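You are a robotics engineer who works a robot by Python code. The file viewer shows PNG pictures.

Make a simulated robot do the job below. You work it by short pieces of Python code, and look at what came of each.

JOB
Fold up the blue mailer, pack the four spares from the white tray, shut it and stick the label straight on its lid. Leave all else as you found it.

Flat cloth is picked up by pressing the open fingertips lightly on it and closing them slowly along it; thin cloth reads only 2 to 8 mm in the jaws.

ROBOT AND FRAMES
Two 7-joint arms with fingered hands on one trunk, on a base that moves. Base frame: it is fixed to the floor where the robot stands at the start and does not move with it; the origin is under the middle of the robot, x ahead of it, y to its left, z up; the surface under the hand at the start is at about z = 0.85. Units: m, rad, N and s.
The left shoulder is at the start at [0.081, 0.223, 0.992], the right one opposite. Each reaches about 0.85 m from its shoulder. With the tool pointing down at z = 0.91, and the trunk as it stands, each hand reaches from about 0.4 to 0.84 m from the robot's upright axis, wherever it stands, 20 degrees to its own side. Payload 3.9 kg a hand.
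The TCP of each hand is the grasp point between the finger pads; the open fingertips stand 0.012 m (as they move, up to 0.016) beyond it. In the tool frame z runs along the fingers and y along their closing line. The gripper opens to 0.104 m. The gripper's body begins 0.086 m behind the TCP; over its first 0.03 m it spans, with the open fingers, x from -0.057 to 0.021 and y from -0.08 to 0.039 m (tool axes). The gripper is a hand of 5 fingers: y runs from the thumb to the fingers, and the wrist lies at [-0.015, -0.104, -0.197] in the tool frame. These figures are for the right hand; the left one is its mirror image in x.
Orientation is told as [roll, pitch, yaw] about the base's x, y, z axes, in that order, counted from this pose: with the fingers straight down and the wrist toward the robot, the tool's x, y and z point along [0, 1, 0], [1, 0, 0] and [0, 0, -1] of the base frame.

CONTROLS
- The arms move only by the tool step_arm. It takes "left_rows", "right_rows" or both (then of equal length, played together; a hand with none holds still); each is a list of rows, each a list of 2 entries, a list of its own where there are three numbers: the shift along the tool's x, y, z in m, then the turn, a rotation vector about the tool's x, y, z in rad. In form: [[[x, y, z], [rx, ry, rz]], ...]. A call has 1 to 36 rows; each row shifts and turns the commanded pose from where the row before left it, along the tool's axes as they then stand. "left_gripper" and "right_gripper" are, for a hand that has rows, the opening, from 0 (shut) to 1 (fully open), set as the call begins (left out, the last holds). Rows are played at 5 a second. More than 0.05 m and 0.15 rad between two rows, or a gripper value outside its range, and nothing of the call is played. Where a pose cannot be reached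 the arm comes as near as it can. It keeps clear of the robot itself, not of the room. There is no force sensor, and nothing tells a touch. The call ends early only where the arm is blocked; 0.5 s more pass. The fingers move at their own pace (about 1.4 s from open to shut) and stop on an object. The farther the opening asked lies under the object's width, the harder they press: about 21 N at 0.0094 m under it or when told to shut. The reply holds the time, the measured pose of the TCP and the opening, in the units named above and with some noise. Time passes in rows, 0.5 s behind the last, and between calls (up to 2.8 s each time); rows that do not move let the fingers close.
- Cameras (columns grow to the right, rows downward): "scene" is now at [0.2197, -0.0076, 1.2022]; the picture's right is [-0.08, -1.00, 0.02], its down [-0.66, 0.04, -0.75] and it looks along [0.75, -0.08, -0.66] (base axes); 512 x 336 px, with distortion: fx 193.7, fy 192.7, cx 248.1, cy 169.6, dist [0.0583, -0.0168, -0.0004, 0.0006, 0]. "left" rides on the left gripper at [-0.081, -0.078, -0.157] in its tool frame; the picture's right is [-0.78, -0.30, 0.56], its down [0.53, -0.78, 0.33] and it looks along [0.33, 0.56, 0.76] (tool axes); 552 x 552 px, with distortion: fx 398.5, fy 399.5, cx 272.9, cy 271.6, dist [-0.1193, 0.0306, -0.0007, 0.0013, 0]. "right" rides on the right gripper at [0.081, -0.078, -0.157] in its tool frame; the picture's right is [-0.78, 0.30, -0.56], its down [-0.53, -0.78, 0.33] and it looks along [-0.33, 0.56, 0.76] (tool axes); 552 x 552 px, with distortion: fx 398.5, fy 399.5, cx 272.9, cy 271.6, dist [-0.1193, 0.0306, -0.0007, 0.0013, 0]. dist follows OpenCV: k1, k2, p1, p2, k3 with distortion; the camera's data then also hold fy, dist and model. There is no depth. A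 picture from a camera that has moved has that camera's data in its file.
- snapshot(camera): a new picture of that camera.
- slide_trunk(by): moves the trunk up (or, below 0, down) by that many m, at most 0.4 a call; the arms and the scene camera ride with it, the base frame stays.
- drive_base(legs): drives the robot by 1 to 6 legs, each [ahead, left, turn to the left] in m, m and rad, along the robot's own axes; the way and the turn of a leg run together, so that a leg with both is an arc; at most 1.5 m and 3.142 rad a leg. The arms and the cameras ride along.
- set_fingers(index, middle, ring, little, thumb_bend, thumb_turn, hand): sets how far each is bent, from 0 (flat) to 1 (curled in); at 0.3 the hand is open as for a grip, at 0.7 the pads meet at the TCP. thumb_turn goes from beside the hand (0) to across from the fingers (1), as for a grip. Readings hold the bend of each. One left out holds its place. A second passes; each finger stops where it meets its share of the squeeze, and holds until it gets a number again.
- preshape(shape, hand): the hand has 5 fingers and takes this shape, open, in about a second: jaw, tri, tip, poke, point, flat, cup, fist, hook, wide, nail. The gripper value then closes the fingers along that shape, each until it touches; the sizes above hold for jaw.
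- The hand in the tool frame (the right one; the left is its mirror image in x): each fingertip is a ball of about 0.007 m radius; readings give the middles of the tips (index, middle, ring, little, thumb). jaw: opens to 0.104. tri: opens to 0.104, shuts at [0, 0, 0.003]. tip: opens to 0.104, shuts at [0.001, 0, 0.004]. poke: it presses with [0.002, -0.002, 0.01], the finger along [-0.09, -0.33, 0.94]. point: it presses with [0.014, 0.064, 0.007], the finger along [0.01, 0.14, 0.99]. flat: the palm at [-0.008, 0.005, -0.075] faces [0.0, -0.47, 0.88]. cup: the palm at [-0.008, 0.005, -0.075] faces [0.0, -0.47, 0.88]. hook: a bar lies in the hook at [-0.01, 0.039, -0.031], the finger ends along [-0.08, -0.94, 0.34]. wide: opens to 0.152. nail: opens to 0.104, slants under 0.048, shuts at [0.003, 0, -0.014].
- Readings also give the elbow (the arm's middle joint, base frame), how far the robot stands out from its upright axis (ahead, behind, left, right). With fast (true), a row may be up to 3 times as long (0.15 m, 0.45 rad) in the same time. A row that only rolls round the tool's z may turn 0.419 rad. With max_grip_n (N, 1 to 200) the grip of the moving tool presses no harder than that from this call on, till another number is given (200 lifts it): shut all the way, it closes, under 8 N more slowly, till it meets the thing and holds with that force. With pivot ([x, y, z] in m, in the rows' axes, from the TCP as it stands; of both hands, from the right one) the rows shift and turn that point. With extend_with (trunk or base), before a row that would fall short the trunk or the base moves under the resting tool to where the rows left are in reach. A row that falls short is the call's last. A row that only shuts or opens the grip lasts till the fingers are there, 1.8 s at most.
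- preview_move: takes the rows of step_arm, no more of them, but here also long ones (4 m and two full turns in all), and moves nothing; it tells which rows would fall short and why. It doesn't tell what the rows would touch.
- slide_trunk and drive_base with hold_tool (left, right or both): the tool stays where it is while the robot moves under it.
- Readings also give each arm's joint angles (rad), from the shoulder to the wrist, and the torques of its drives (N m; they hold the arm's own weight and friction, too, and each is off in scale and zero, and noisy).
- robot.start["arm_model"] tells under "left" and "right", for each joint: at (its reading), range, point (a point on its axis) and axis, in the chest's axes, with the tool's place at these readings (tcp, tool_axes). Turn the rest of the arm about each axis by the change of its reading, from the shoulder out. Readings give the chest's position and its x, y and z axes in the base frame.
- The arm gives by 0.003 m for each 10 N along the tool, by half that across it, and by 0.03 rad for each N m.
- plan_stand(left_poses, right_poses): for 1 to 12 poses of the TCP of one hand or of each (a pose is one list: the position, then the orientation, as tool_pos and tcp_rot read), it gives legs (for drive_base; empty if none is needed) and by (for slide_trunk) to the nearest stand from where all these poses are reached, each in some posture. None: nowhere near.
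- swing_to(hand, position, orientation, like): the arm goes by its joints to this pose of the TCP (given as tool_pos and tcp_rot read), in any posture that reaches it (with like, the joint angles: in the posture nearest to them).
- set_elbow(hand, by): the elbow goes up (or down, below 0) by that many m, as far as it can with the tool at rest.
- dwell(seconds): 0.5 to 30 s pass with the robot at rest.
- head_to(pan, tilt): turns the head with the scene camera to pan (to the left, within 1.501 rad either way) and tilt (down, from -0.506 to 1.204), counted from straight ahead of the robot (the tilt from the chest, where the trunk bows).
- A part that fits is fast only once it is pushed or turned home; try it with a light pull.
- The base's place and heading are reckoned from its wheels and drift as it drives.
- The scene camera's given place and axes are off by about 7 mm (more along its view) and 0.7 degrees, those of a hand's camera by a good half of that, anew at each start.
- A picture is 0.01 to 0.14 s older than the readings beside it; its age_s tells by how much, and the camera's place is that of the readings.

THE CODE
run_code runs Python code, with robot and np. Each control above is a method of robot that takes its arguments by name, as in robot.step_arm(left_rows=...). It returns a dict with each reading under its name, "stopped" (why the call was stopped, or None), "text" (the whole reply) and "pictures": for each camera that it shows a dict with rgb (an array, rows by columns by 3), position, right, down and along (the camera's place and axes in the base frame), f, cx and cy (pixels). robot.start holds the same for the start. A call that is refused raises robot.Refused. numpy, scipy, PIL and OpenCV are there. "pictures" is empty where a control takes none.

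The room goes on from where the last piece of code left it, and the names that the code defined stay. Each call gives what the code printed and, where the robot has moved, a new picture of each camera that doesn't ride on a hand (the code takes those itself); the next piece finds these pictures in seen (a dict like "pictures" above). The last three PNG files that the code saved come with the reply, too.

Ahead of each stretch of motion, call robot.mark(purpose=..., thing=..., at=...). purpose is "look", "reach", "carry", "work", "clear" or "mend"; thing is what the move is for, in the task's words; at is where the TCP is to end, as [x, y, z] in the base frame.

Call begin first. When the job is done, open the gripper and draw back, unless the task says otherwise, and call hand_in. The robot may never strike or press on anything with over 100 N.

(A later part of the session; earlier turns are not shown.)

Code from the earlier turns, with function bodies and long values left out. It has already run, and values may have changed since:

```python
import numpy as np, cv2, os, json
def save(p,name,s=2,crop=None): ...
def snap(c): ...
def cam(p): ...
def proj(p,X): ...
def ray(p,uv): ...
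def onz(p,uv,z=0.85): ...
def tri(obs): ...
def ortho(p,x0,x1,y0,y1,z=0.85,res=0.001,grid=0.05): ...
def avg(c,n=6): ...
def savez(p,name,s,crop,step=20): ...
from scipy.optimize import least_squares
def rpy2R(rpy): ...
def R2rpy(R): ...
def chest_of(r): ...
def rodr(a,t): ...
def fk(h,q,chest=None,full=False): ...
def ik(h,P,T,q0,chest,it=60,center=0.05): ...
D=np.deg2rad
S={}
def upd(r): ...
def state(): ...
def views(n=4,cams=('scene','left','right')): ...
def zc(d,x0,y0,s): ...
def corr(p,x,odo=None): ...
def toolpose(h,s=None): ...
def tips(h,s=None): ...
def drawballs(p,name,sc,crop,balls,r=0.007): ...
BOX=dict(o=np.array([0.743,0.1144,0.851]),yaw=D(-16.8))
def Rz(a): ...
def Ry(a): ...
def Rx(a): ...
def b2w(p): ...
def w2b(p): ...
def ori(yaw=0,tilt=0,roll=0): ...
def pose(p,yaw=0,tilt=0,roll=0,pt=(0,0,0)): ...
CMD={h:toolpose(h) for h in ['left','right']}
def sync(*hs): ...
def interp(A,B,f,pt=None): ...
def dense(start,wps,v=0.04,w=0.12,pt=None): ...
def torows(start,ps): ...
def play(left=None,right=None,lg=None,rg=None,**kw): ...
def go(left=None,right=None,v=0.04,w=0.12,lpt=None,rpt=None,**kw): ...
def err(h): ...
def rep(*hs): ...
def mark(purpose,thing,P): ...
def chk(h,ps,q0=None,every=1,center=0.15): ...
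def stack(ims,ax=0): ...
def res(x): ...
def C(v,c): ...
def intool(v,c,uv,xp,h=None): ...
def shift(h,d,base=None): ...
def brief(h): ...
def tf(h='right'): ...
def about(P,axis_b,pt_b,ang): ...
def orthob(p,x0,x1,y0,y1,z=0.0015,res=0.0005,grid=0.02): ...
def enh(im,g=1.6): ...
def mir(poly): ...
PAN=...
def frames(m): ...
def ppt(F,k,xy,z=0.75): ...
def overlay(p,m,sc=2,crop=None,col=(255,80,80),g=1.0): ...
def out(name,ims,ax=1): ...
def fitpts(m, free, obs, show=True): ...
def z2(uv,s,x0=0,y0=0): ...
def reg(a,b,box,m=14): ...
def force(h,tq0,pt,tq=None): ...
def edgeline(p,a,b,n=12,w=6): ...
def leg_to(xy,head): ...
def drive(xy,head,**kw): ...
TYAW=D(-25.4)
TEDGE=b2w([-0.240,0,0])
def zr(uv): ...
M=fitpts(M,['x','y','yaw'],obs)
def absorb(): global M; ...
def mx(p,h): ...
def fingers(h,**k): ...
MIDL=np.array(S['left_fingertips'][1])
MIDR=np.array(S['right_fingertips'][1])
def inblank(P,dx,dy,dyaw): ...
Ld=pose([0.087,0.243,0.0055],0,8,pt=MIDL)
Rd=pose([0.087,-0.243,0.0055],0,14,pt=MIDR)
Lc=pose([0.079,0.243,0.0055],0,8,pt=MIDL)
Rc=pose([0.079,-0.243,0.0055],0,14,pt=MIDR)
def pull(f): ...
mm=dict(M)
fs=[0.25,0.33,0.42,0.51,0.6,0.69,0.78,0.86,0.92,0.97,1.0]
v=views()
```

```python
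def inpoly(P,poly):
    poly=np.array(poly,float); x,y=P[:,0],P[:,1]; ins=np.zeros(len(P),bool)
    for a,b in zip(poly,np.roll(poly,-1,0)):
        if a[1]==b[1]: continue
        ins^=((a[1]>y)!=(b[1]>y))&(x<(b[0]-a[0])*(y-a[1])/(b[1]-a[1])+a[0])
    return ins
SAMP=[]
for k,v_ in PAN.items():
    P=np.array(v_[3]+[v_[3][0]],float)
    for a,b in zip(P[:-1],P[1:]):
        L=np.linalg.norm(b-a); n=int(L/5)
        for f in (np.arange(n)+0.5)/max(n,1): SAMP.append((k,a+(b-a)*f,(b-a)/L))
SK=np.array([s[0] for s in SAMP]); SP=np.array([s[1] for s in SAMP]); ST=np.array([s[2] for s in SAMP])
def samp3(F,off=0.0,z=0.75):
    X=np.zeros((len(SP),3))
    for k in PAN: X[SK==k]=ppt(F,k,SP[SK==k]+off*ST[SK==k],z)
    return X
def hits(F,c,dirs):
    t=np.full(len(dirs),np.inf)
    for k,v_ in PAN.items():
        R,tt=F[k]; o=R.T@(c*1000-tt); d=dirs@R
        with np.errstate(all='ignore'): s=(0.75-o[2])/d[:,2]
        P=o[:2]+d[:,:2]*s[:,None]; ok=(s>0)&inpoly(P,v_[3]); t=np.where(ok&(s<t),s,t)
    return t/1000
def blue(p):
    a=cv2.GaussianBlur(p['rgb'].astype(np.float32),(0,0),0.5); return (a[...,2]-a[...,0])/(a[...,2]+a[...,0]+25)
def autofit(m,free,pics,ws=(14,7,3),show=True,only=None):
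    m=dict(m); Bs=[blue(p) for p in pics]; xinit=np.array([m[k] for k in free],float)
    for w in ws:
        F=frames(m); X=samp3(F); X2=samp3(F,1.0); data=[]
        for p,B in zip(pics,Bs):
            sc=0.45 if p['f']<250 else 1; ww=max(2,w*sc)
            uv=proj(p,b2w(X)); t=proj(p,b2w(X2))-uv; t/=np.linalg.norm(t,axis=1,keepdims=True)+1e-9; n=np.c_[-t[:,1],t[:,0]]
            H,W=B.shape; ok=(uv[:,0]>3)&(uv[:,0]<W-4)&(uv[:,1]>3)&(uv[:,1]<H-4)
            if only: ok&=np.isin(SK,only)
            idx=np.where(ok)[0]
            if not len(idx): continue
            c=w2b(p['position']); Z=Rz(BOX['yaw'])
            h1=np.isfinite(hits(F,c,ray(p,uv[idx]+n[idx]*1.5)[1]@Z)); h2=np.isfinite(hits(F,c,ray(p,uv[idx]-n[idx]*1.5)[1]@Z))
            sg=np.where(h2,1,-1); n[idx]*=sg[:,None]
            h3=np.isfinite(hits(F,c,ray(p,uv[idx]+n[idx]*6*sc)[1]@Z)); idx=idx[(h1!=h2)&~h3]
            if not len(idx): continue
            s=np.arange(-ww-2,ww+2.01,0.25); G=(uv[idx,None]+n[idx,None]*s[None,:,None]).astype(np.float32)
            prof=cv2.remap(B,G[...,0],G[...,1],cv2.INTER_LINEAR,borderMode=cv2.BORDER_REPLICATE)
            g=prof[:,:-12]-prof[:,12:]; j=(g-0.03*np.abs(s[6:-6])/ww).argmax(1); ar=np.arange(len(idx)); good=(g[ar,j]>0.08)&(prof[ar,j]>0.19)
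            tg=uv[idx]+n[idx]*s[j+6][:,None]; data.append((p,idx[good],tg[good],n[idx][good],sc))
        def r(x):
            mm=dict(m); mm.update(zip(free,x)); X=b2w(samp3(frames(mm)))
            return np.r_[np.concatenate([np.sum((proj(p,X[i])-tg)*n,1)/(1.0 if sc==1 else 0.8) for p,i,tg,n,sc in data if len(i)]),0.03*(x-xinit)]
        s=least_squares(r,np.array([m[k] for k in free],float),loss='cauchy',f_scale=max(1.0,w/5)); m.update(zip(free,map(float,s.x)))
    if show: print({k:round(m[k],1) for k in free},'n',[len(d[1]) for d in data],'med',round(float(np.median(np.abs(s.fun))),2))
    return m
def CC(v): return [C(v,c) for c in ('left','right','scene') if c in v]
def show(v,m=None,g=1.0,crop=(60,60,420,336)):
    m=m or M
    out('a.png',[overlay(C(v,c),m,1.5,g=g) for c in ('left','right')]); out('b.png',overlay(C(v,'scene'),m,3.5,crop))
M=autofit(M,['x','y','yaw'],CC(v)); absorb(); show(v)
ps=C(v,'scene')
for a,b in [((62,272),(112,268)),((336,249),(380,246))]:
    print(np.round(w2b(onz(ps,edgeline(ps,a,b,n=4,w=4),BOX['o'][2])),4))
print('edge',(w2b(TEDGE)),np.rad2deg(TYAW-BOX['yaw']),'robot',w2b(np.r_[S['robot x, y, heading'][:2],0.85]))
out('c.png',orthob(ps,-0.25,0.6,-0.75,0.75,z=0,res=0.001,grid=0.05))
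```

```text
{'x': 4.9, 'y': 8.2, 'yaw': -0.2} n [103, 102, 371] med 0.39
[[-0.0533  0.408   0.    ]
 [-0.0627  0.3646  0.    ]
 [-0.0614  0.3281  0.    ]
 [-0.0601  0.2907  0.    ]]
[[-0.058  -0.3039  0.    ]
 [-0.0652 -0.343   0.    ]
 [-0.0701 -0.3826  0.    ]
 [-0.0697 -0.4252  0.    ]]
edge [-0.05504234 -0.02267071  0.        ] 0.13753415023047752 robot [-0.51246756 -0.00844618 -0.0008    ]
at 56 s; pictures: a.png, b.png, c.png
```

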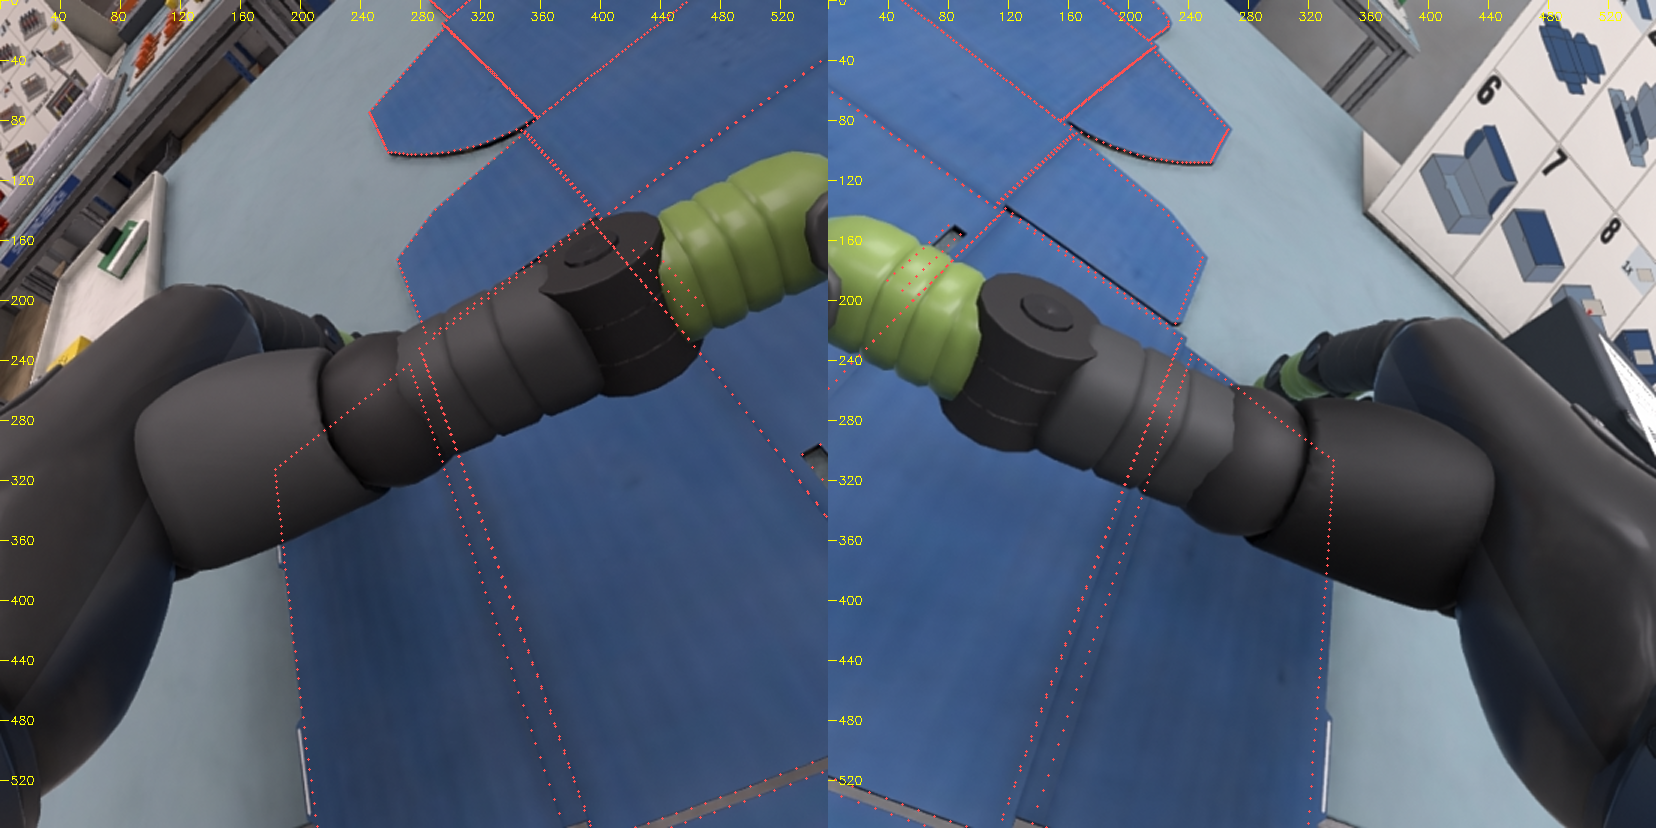

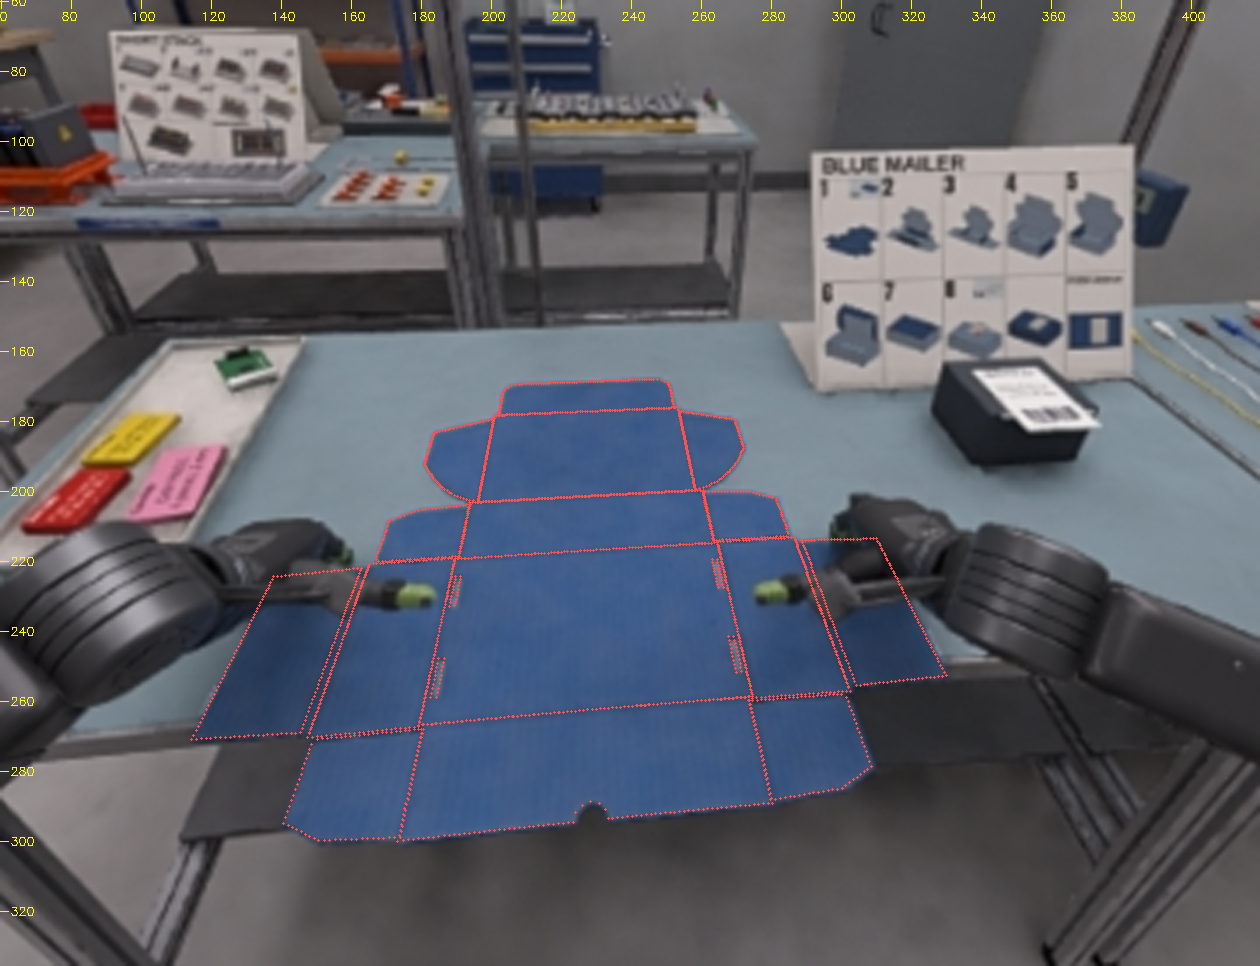

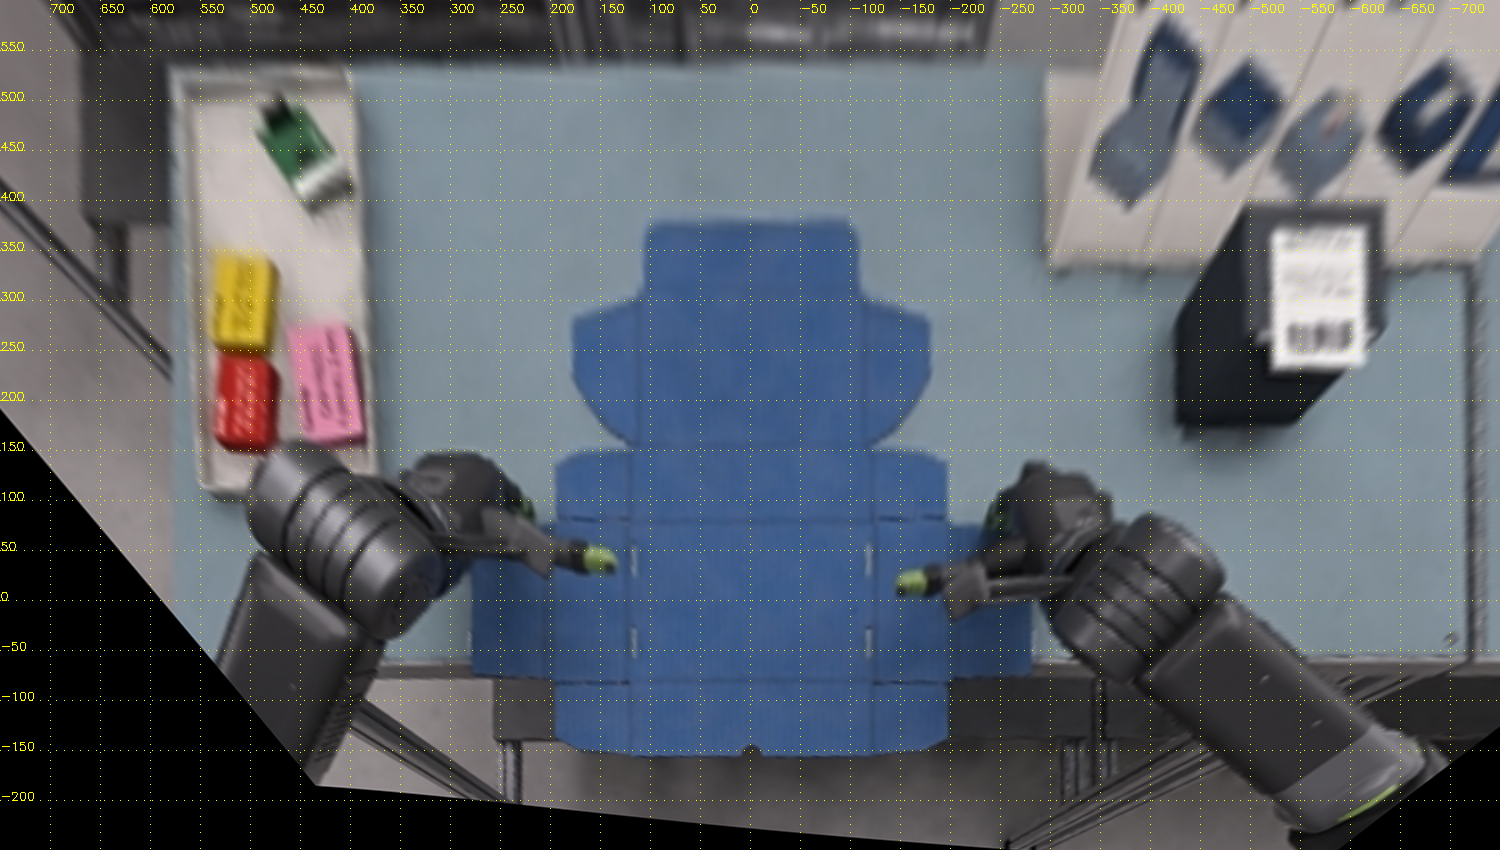

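```python
rep(); print(S['left_fingertips'],S['right_fingertips'])
a=savez(v['left'],'tmp.jpg',8,(150,500,250,552),10); b=savez(v['right'],'tmp.jpg',8,(300,500,400,552),10)
c=drawballs(C(v,'left'),'tmp.jpg',8,(190,190,290,260),tips('left')[:3],0.006); d=drawballs(C(v,'right'),'tmp.jpg',8,(240,210,340,280),tips('right')[:3],0.006)
out('a.png',[stack([a,b],1),stack([c,d],1)],0)
```

```text
left err [-0.3 -1.8  3.1] [-0.06 -0.37 -0.42] tcp [ 20.  222.    5.2] w 0.1525 bend [0.3, 0.35, 0.35, 0.35, 0.17, 0.01]
   tips [[78.0, 215.9, 10.5], [72.9, 235.2, 8.2], [72.4, 249.6, 13.3], [69.0, 266.1, 28.7], [-32.4, 114.4, 83.9]]
   q [0.798, 0.827, -0.679, 2.039, 0.548, -1.391, 0.801] tq [7.55, 8.7, 5.39, 1.61, -0.28, 0.02, 0.08]
right err [-2.2 -0.4  1.9] [-0.17  0.02 -0.11] tcp [  20.1 -240.7   -1.4] w 0.1502 bend [0.34, 0.34, 0.35, 0.36, 0.15, 0.03]
   tips [[74.4, -235.0, 8.5], [72.8, -251.1, 10.3], [71.1, -267.9, 11.0], [66.6, -284.7, 26.6], [-39.3, -132.9, 72.0]]
   q [1.007, 0.986, -1.061, 2.089, 0.461, -1.21, 1.096] tq [10.09, 4.18, 6.16, 0.34, -0.68, 0.32, -0.4]
[[-0.0059, 0.0582, 0.0032], [0.0134, 0.0527, 0.0047], [0.0278, 0.0529, -0.0004], [0.0443, 0.0517, -0.0162], [-0.1079, -0.0399, -0.0853]] [[0.0056, 0.0551, 0.0035], [-0.0105, 0.054, 0.0014], [-0.0273, 0.0525, 0.0004], [-0.0442, 0.0518, -0.0158], [0.1076, -0.0397, -0.0858]]
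at 56 s; pictures: a.png
```

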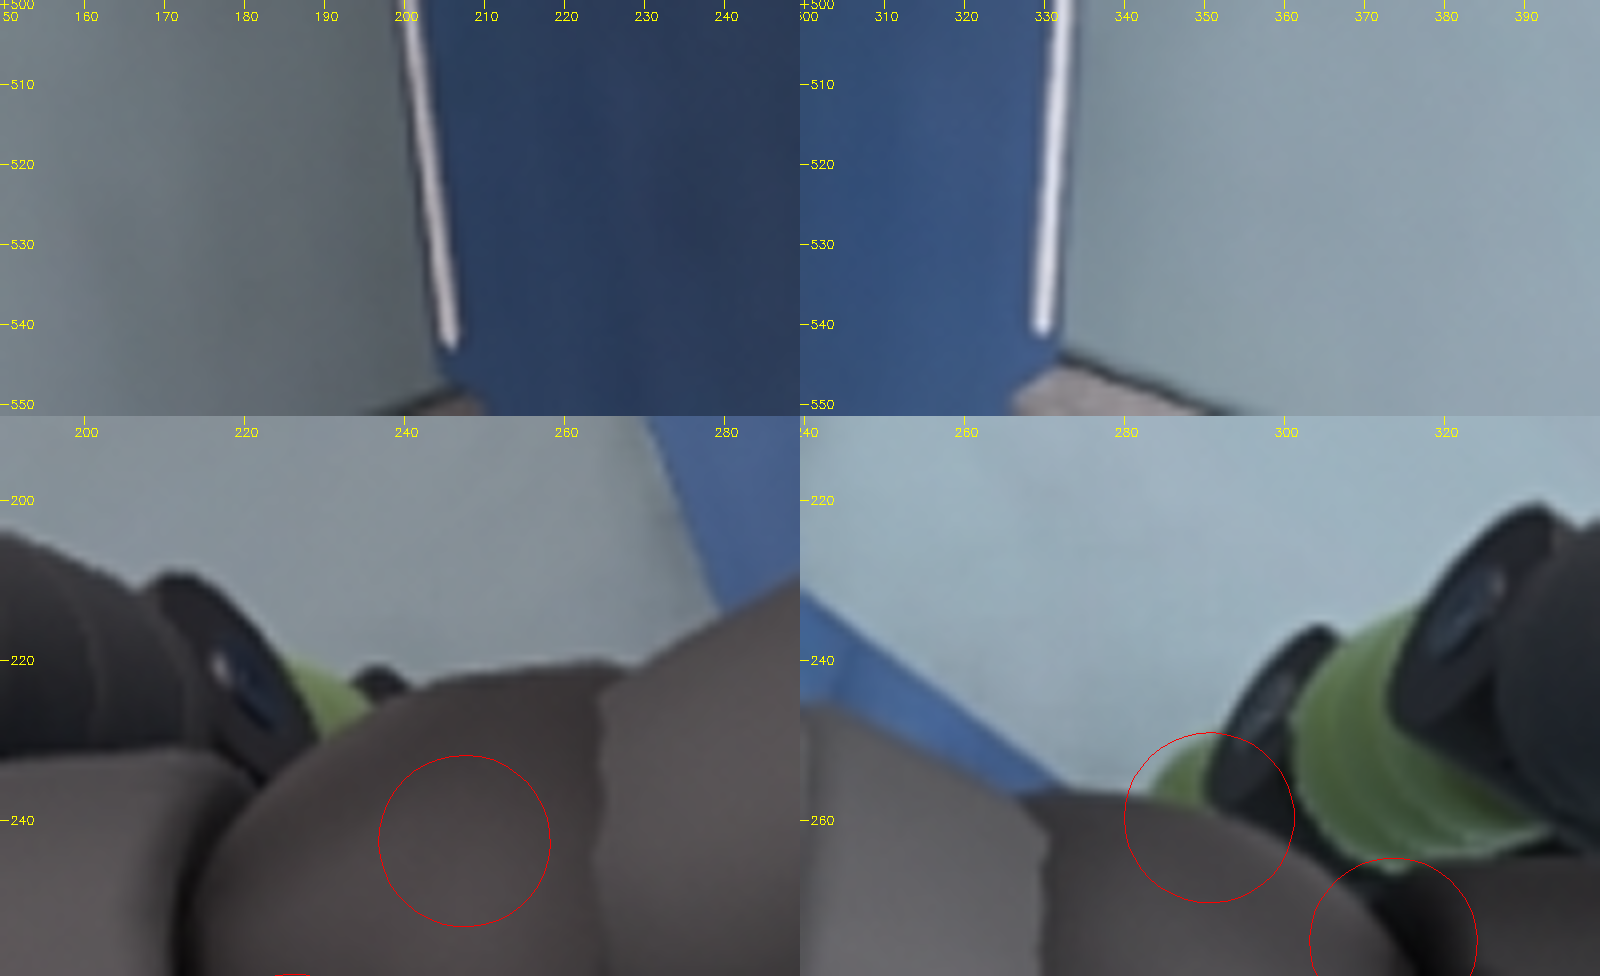

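```python
TX=-0.0565; TEDGE=b2w([TX,0,0]); TYAW=BOX['yaw']
MCP=np.array([[0.008,0.031,-0.081],[-0.011,0.031,-0.084],[-0.029,0.027,-0.084],[-0.046,0.018,-0.088]]); FL=[0.091,0.094,0.092,0.082]; CMC=np.array([0.004,-0.026,-0.095])
def arc(a,b,L,bulge,n=9):
    c=np.linalg.norm(b-a); u=(b-a)/c; w=bulge-u*(bulge@u); w/=np.linalg.norm(w)+1e-9
    if c>=L*0.999: return a+np.outer(np.linspace(0,1,n),b-a)
    ts=np.linspace(0.01,2.6,200); t=ts[np.abs(np.sin(ts)/ts-c/L).argmin()]; R=L/(2*t); ph=np.linspace(-t,t,n)
    return (a+b)/2+np.outer(R*np.sin(ph),u)+np.outer(R*(np.cos(ph)-np.cos(t)),w)
def handmodel(h,ft=None):
    ft=np.array(S[h+'_fingertips'] if ft is None else ft,float); ft=np.array([mx(p,h) for p in ft]); P=[];Rr=[];N=[]
    def add(n,p,r): p=np.atleast_2d(p); P.extend(p); Rr.extend(np.broadcast_to(r,len(p))); N.extend([n]*len(p))
    for i,n in enumerate(['index','middle','ring','little']):
        d=ft[i]-MCP[i]; a=arc(MCP[i],ft[i],FL[i],np.array([0,d[2],-d[1]])); add(n,a[:-1],np.linspace(0.010,0.0065,8)); add(n+'tip',a[-1],0.006)
    a=arc(CMC,ft[4],0.104,np.array([0.2,-1,-0.2]),11); add('thumb',a[:-1],[.017,.017,.016,.015,.012,.010,.009,.0095,.009,.008]); add('thumbtip',a[-1],0.0077)
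    for f in np.linspace(0,1,6):
        for x in (0.009,-0.009,-0.027,-0.043): add('palm',np.array([x,0.024,-0.088])*(1-f)+np.array([-0.015+(x+0.017)*0.6,-0.05,-0.13])*f,0.014+0.004*f)
    add('cuff',np.linspace([-0.015,-0.058,-0.138],[-0.015,-0.09,-0.178],4),0.031); add('wrist',np.array([-0.015,-0.104,-0.197]),0.058)
    add('camera',np.array([0.085,-0.085,-0.167]),0.022); add('bracket',np.linspace([0.015,-0.08,-0.165],[0.07,-0.087,-0.17],4),0.009)
    return np.array([mx(p,h) for p in P]),np.array(Rr),np.array(N)
def pandist(F,k,X):
    R,t=F[k]; q=(X*1000-t)@R; poly=np.array(PAN[k][3],float); ins=inpoly(q[:,:2],poly); d2=np.full(len(q),np.inf)
    for a,b in zip(poly,np.roll(poly,-1,0)):
        s=np.clip((q[:,:2]-a)@(b-a)/((b-a)@(b-a)),0,1); d2=np.minimum(d2,np.sum((q[:,:2]-a-np.outer(s,b-a))**2,1))
    return np.sqrt(np.where(ins,0,d2)+(q[:,2]-0.75)**2)-0.75
def clear(h,P,m=None,ft=None,lim=10,other=None):
    p,r,n=handmodel(h,ft); W=p@P[1].T+P[0]; X=w2b(W); F=frames(m or M); o={}
    def note(k,d):
        for nn in set(n[d<lim]): o[nn+':'+k]=int(round(d[n==nn].min()))
    for k in PAN: note(k,pandist(F,k,X)-r*1000)
    tx=(W-TEDGE)@Rz(TYAW)[:,0]; dz=np.maximum(X[:,2],np.minimum(0,0)-0.07-X[:,2]); dt=np.where(tx>0,dz,np.sqrt(tx**2+np.maximum(dz,0)**2)); note('table',(dt-r)*1000)
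    if other is not None:
        oh='left' if h=='right' else 'right'; p2,r2,n2=handmodel(oh,other[1] if isinstance(other,list) else None); Po=other[0] if isinstance(other,list) else other; W2=p2@Po[1].T+Po[0]
        d=np.linalg.norm(W[:,None]-W2[None],axis=2)-r[:,None]-r2[None]; i,j=np.unravel_index(d.argmin(),d.shape); o['other %s-%s'%(n[i],n2[j])]=int(d.min()*1000)
    return dict(sorted(o.items(),key=lambda t:t[1]))
def drawhand(p,im,h,sc,crop,P=None):
    q,r,n=handmodel(h); P=P or toolpose(h); W=q@P[1].T+P[0]; uv=(proj(p,W)-crop[:2]+0.5)*sc; d=np.linalg.norm(W-p['position'],axis=1)
    for u,rr in zip(uv,r/d*p['f']*sc):
        if abs(u).max()<5000: cv2.circle(im,(int(u[0]),int(u[1])),int(rr),(255,255,0),1)
    return im
def Mw(**k): m=dict(M); m.update(k); return m
THL=np.array(S['left_fingertips'][4]); MIDR=np.array([-0.0109,0.0531,0.0042])
def backp(th,r=0.105,Y=0.135,yaw=-10,tilt=35,roll=15):
    t=D(th); return pose([0.0795+r*np.cos(t)+0.009*np.sin(t),Y,r*np.sin(t)-0.009*np.cos(t)],yaw,tilt,roll,pt=THL)
Lpre=pose([0.187,0.21,0.018],-5,35,15,pt=THL); Lin=pose([0.187,0.135,0.016],-5,35,15,pt=THL)
Rs=pose([-0.083,0.07,0.008],30,8,pt=MIDR); Rh=pose([0.005,0.075,0.003],45,8,pt=MIDR)
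seesaw=Mw(pit=-9,z=8.8,x=-0.7)
print(clear('left',Lpre,seesaw)); print(clear('left',Lin,seesaw,other=Rs))
for th in (20,45,70,90,115): print(th,clear('left',backp(th,yaw=-5-th*0.15),Mw(B=th),other=Rh),clear('right',Rh,Mw(B=th)))
chk('left',[Lpre,Lin]+[backp(th,yaw=-5-th*0.15) for th in (30,60,90,115)]); chk('right',[Rs,Rh])
crop=(60,120,420,336); im=overlay(ps,M,3.5,crop); drawhand(ps,im,'left',3.5,np.array(crop)); drawhand(ps,im,'right',3.5,np.array(crop)); out('a.png',im)
im=savez(C(v,'left'),'tmp.jpg',1.5,(0,0,552,552)); drawhand(C(v,'left'),im,'left',1.5,np.array((0,0,552,552))); out('b.png',im)
```

```text
{}
{'thumb:dL': 3, 'thumbtip:table': 8, 'other wrist-index': 158}
20 {'thumb:dL': -7, 'thumbtip:dL': 1, 'other camera-middle': 91} {'indextip:base': -4, 'middletip:base': -2, 'indextip:table': -2, 'ringtip:base': -1, 'middletip:table': 0, 'ringtip:table': 1, 'index:base': 7, 'index:table': 9, 'middle:base': 10}
45 {'thumb:dL': -6, 'thumbtip:dL': 1, 'other camera-middle': 95} {'indextip:base': -4, 'middletip:base': -2, 'indextip:table': -2, 'ringtip:base': -1, 'middletip:table': 0, 'ringtip:table': 1, 'index:base': 7, 'index:table': 9, 'middle:base': 10}
70 {'thumb:dL': 0, 'thumbtip:dL': 1, 'other camera-index': 95} {'indextip:base': -4, 'middletip:base': -2, 'indextip:table': -2, 'ringtip:base': -1, 'middletip:table': 0, 'ringtip:table': 1, 'index:base': 7, 'index:table': 9, 'middle:base': 10}
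90 {'thumbtip:dL': 1, 'thumb:dL': 2, 'other camera-index': 90} {'indextip:base': -4, 'middletip:base': -2, 'indextip:table': -2, 'ringtip:base': -1, 'middletip:table': 0, 'ringtip:table': 1, 'index:base': 7, 'index:table': 9, 'middle:base': 10}
115 {'thumbtip:dL': 0, 'thumb:dL': 4, 'other thumbtip-middle': 72} {'indextip:base': -4, 'middletip:base': -2, 'indextip:table': -2, 'ringtip:base': -1, 'middletip:table': 0, 'ringtip:table': 1, 'index:base': 7, 'index:table': 9, 'middle:base': 10}
0 [ 1.02  0.53 -0.72  1.04  0.09 -0.51  0.58] e 0.0000 m 0.93 elbow [-0.24  0.37  0.09] wrist [0.06 0.31 0.1 ]
1 [ 0.99  0.4  -0.69  1.09 -0.09 -0.63  0.67] e 0.0000 m 0.80 elbow [-0.23  0.33  0.07] wrist [0.06 0.24 0.09]
2 [ 1.03  0.46 -0.74  1.16  0.08 -0.63  0.57] e 0.0000 m 0.86 elbow [-0.23  0.35  0.09] wrist [0.06 0.25 0.12]
3 [ 1.05  0.57 -0.76  1.36  0.25 -0.71  0.49] e 0.0000 m 0.97 elbow [-0.24  0.38  0.1 ] wrist [0.03 0.25 0.16]
4 [ 1.    0.69 -0.75  1.58  0.35 -0.76  0.47] e 0.0000 m 0.94 elbow [-0.26  0.41  0.1 ] wrist [-0.01  0.26  0.18]
5 [ 0.92  0.78 -0.74  1.74  0.38 -0.76  0.49] e 0.0000 m 0.78 elbow [-0.29  0.43  0.1 ] wrist [-0.05  0.27  0.18]
0 [ 1.19  0.3  -1.39  2.21  0.46 -1.58  1.17] e 0.0000 m 0.31 elbow [-0.19 -0.31  0.11] wrist [-0.24 -0.03  0.19]
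1 [ 1.28  0.42 -1.35  1.9   0.76 -1.11  0.71] e 0.0000 m 0.61 elbow [-0.19 -0.35  0.14] wrist [-0.12 -0.06  0.18]
at 56 s; pictures: a.png, b.png
```

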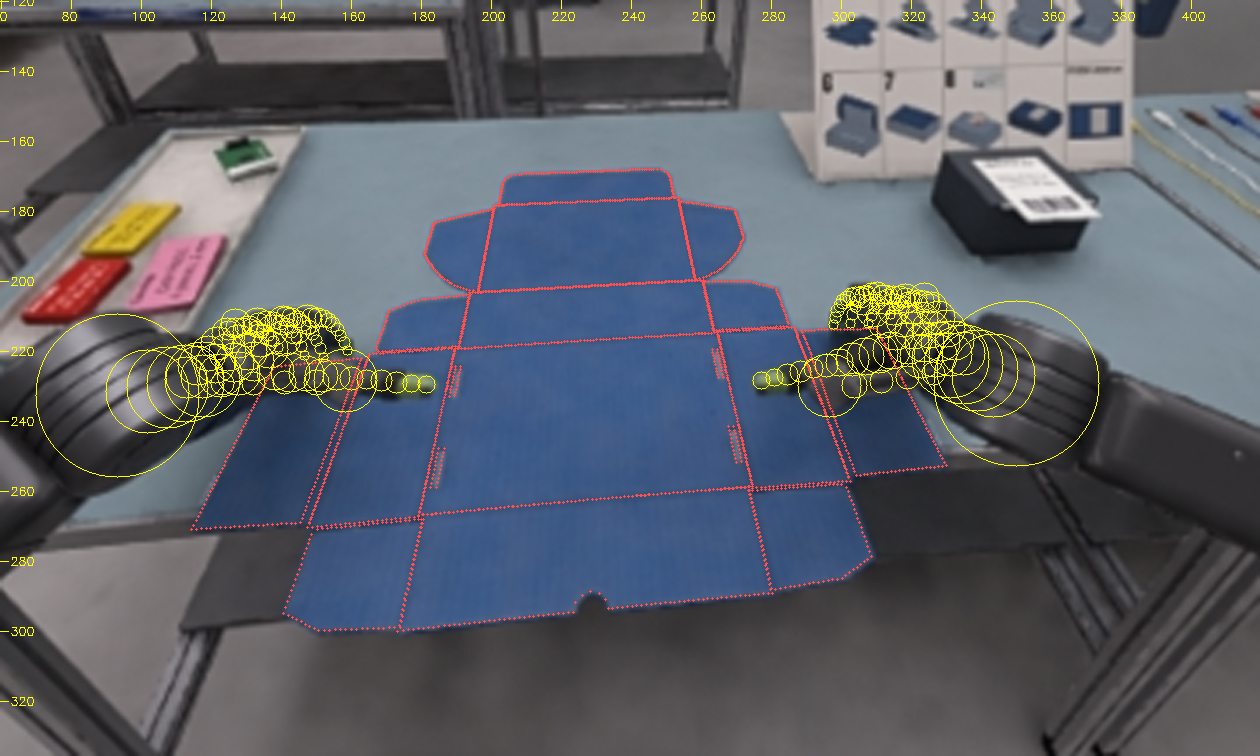

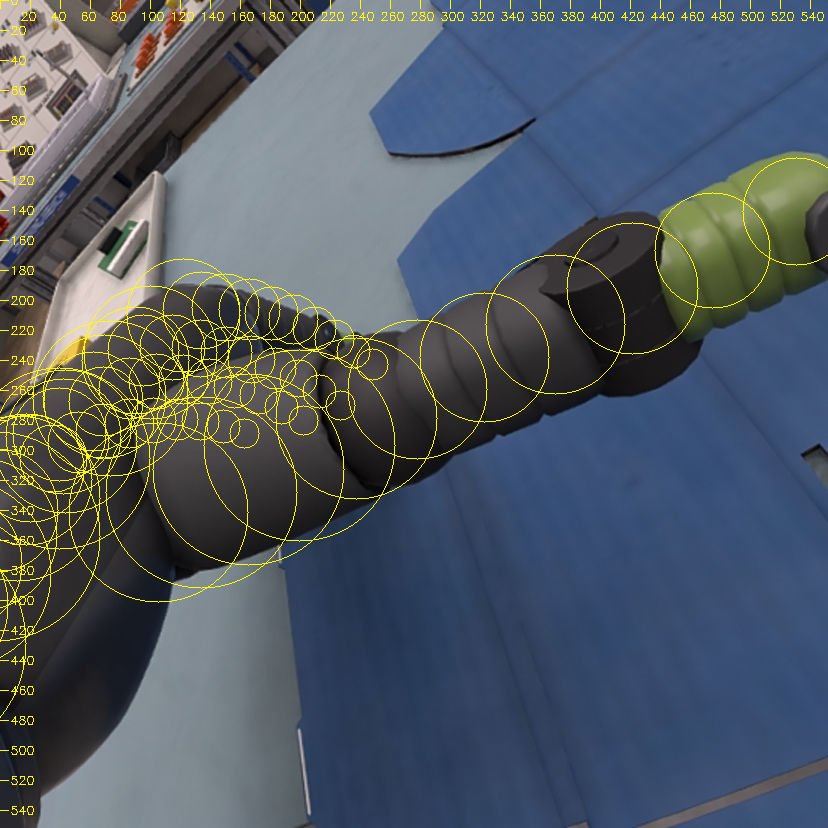

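```python
mark('reach','back wall of the blue mailer',Lpre)
Lpre=pose([0.187,0.212,0.022],-5,33,15,pt=THL)
Lp=dense(CMD['left'],[shift('left',[0.004,0,0.025]),pose([0.13,0.21,0.06],-5,25,10,pt=THL),Lpre],v=0.035)
Rp=dense(CMD['right'],[shift('right',[0.004,0,0.025]),shift('right',[0,0,0.03],Rs),shift('right',[0,0,0.002],Rs)+(0.01,)],v=0.04)
print([clear('left',p,lim=5) for p in Lp[1:]],[clear('right',p,lim=5) for p in Rp[1:]])
play(Lp,Rp); rep()
def armclear(h):
    P,T,pts,_=fk(h,S[h+'_joint angles'],chest_of(S),True); print(h,'elbow',np.round(w2b(S[h+'_elbow']),3),'fore',np.round(w2b(pts[4]),3),'wrist',np.round(w2b(pts[5]),3))
armclear('left'); armclear('right')
mark('work','blue mailer',shift('right',[0,0,-0.005],Rs))
go(right=[shift('right',[0,0,-0.005],Rs)],v=0.003); brief('right')
v=views(); mm=autofit(seesaw,['x','y','z','yaw','pit','B','lid'],CC(v)); show(v,mm)
```

```text
[{}, {}, {}, {}, {}, {}, {}, {}] [{}, {}, {}, {}, {}, {}, {}, {}, {}, {}, {}, {'indextip:F': 3}]
left err [0.5 1.4 0.3] [-0.03  0.12 -0.48] tcp [261.4 333.7  -1.6] w 0.1525 bend [0.3, 0.35, 0.35, 0.35, 0.16, 0.01]
   tips [[312.1, 324.0, 26.1], [308.1, 340.7, 26.6], [304.1, 356.5, 33.5], [293.7, 369.4, 49.2], [186.6, 214.0, 22.6]]
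   q [1.018, 0.536, -0.689, 1.059, 0.173, -0.553, 0.48] tq [13.32, 6.02, 5.89, 5.38, -0.5, 0.63, 0.15]
right err [-0.4  1.1  1. ] [ 0.22  0.3  -0.06] tcp [-134.9   53.9    7.8] w 0.1497 bend [0.35, 0.35, 0.35, 0.36, 0.15, 0.03]
   tips [[-92.3, 85.7, 10.6], [-83.1, 70.5, 10.5], [-76.1, 56.2, 14.4], [-70.1, 40.0, 30.3], [-232.6, 121.3, 88.0]]
   q [1.141, 0.297, -1.339, 2.231, 0.443, -1.621, 1.131] tq [10.87, -1.9, 6.01, 1.01, -1.09, 0.49, -0.39]
left elbow [-0.235  0.368  0.088] fore [-0.136  0.361  0.086] wrist [0.063 0.315 0.107]
right elbow [-0.192 -0.31   0.096] fore [-0.197 -0.216  0.12 ] wrist [-0.243 -0.028  0.19 ]
right err [ 0.5 -0.8  5.2] [ 0.54 -0.37  0.05] tipz [ 8.4  8.  12.3 28.1 84.4] tq [8.97, 0.23, 3.68, -0.22, -0.36, -0.11, -0.41]
{'x': -1.8, 'y': -3.1, 'z': 6.8, 'yaw': -0.1, 'pit': -5.7, 'B': -1.4, 'lid': -0.6} n [213, 342] med 0.32
at 61 s; pictures: scene, a.png, b.png
```

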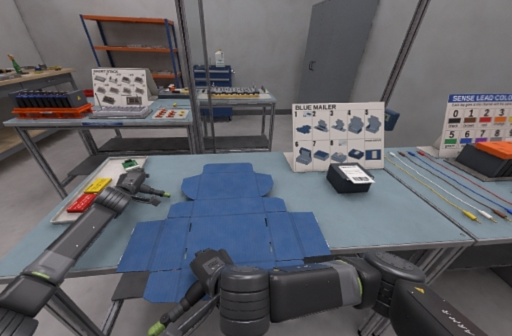

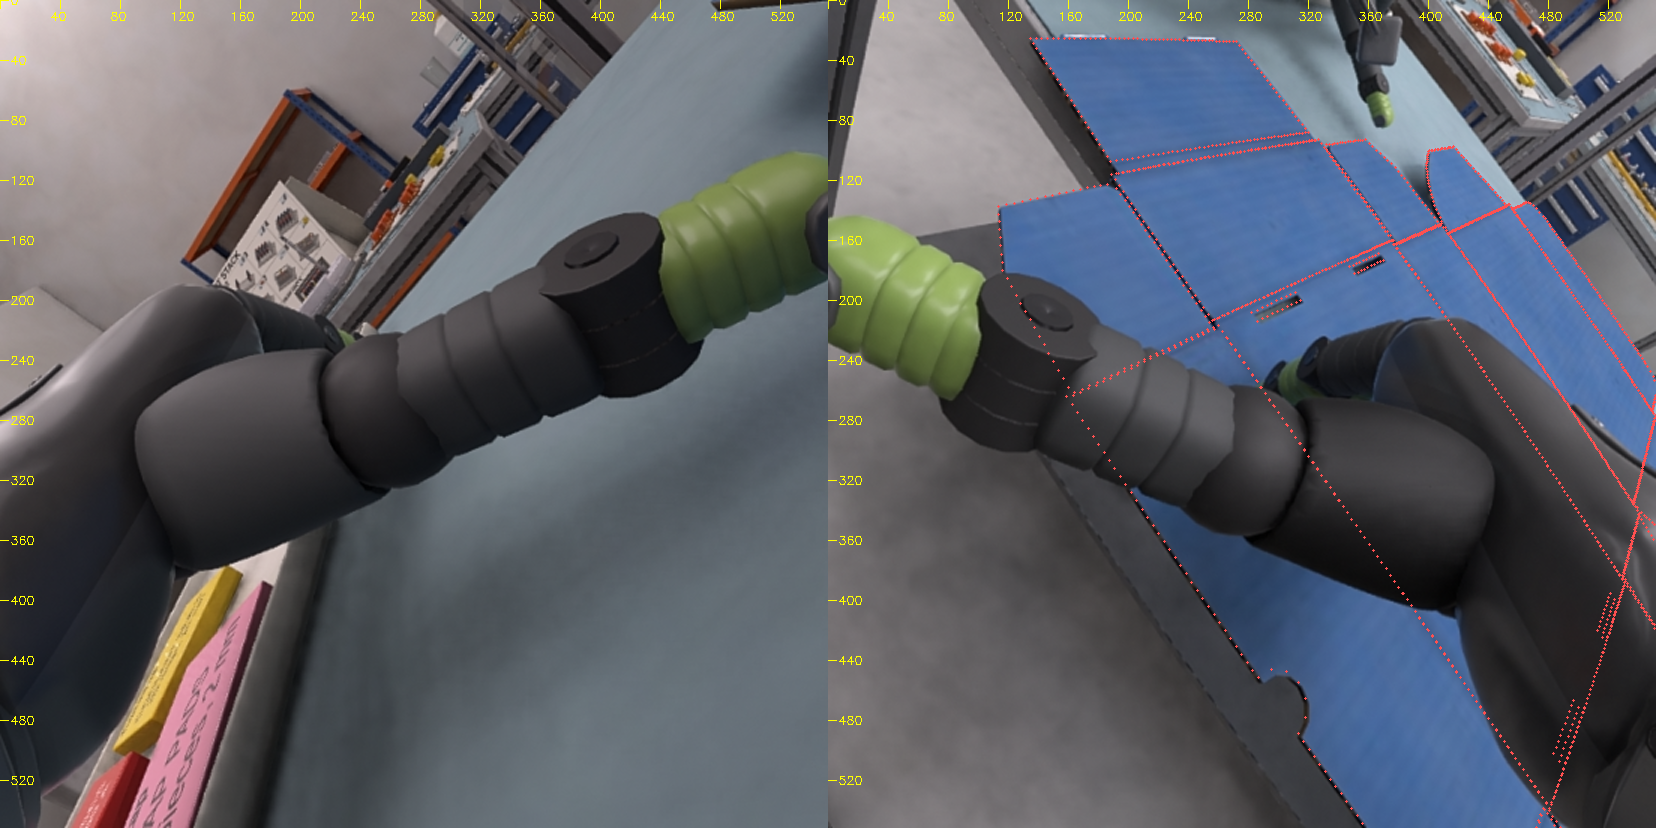

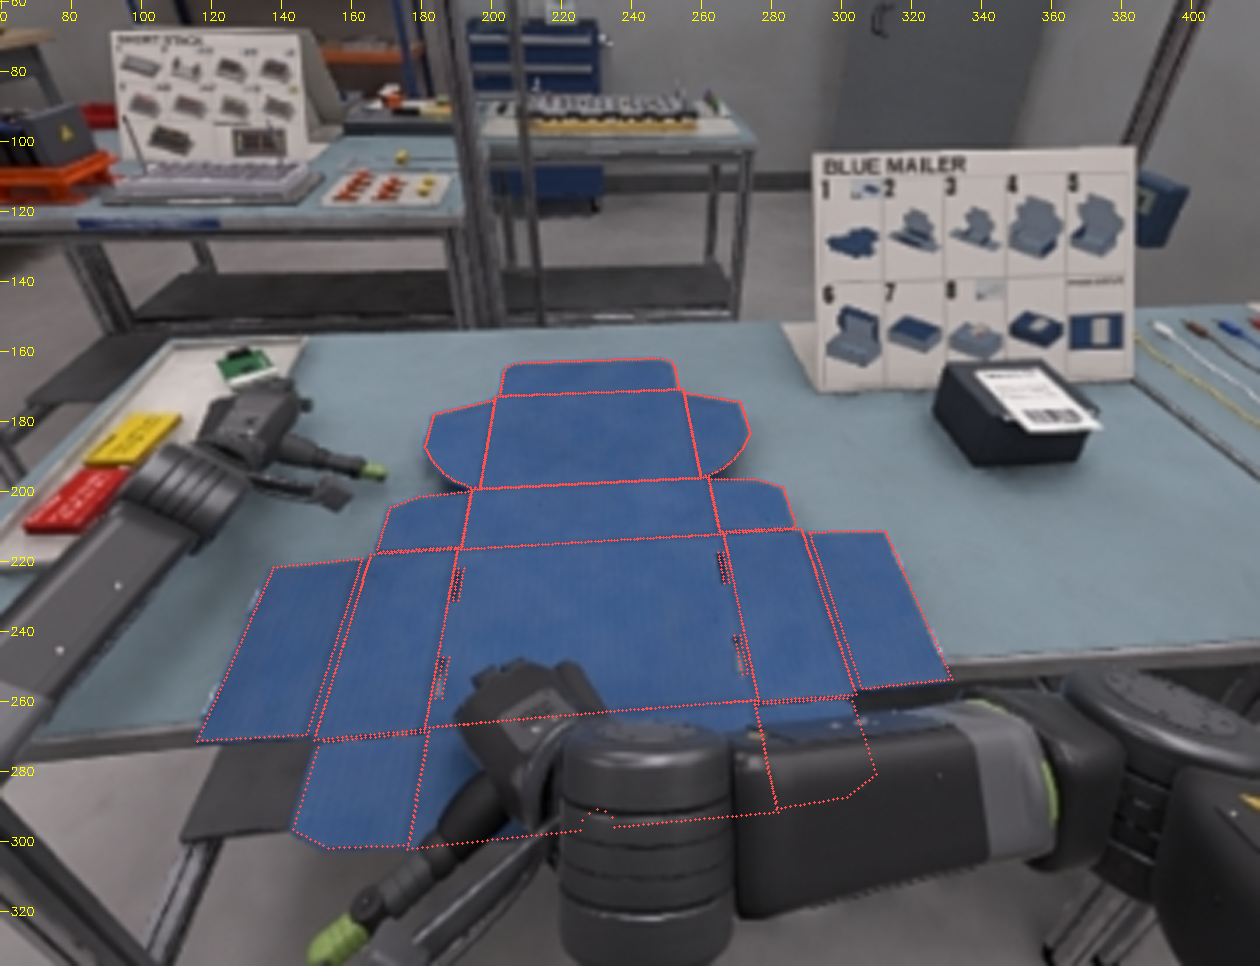

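```python
M['y']=-2.0; absorb()
go(right=[shift('right',[0,0,-0.003])],v=0.002); brief('right')
v=views(2); mm=autofit(Mw(pit=-10,z=10,B=-1.4),['x','y','z','yaw','pit','B','lid'],CC(v))
print('flap edge height',np.round(ppt(frames(mm),'dL',[(187,156),(187,135)]),4))
Lin=pose([0.187,0.133,0.016],-5,33,13,pt=THL)
c=clear('left',Lin,mm); print(c)
if min(c.values())>1:
    mark('reach','back wall of the blue mailer',Lin)
    go([pose([0.187,0.185,0.016],-5,33,13,pt=THL),Lin],v=0.02); brief('left'); armclear('left')
    v=views(2); show(v,mm)
```

```text
right err [ 0.8 -0.6  5. ] [ 0.6  -0.47  0.05] tipz [ 7.3  5.3  9.2 25.  81.1] tq [8.64, 0.73, 3.91, -0.47, -0.16, -0.21, -0.36]
{'x': -2.3, 'y': -1.0, 'z': 15.9, 'yaw': 0.1, 'pit': -14.0, 'B': -1.9, 'lid': -0.7} n [191, 348] med 0.47
flap edge height [[0.1796 0.1553 0.0581]
 [0.1796 0.1343 0.0581]]
{'camera:eBL': -3, 'wrist:iL': 2, 'thumbtip:table': 8, 'camera:B': 9}
at 63 s; pictures: scene
```

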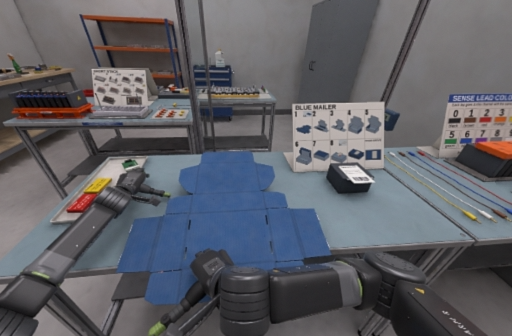

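```python
Lin=pose([0.185,0.133,0.038],-5,33,13,pt=THL)
Lp=dense(CMD['left'],[pose([0.185,0.195,0.038],-5,33,13,pt=THL),Lin],v=0.022)
print([clear('left',p,mm) for p in Lp])
mark('reach','back wall of the blue mailer',Lin)
play(Lp); brief('left'); armclear('left')
v=views(2); show(v,mm)
```

```text
[{}, {}, {}, {'thumb:dL': 9}, {'thumb:dL': 1}]
left err [0.1 1.7 0.4] [ 0.46  0.24 -0.41] tipz [38.5 38.6 45.2 60.7 37.8] tq [13.67, 4.25, 5.47, 5.63, -0.61, 0.61, 0.09]
left elbow [-0.22   0.337  0.079] fore [-0.125  0.314  0.083] wrist [0.064 0.24  0.119]
at 65 s; pictures: scene, a.png, b.png
```

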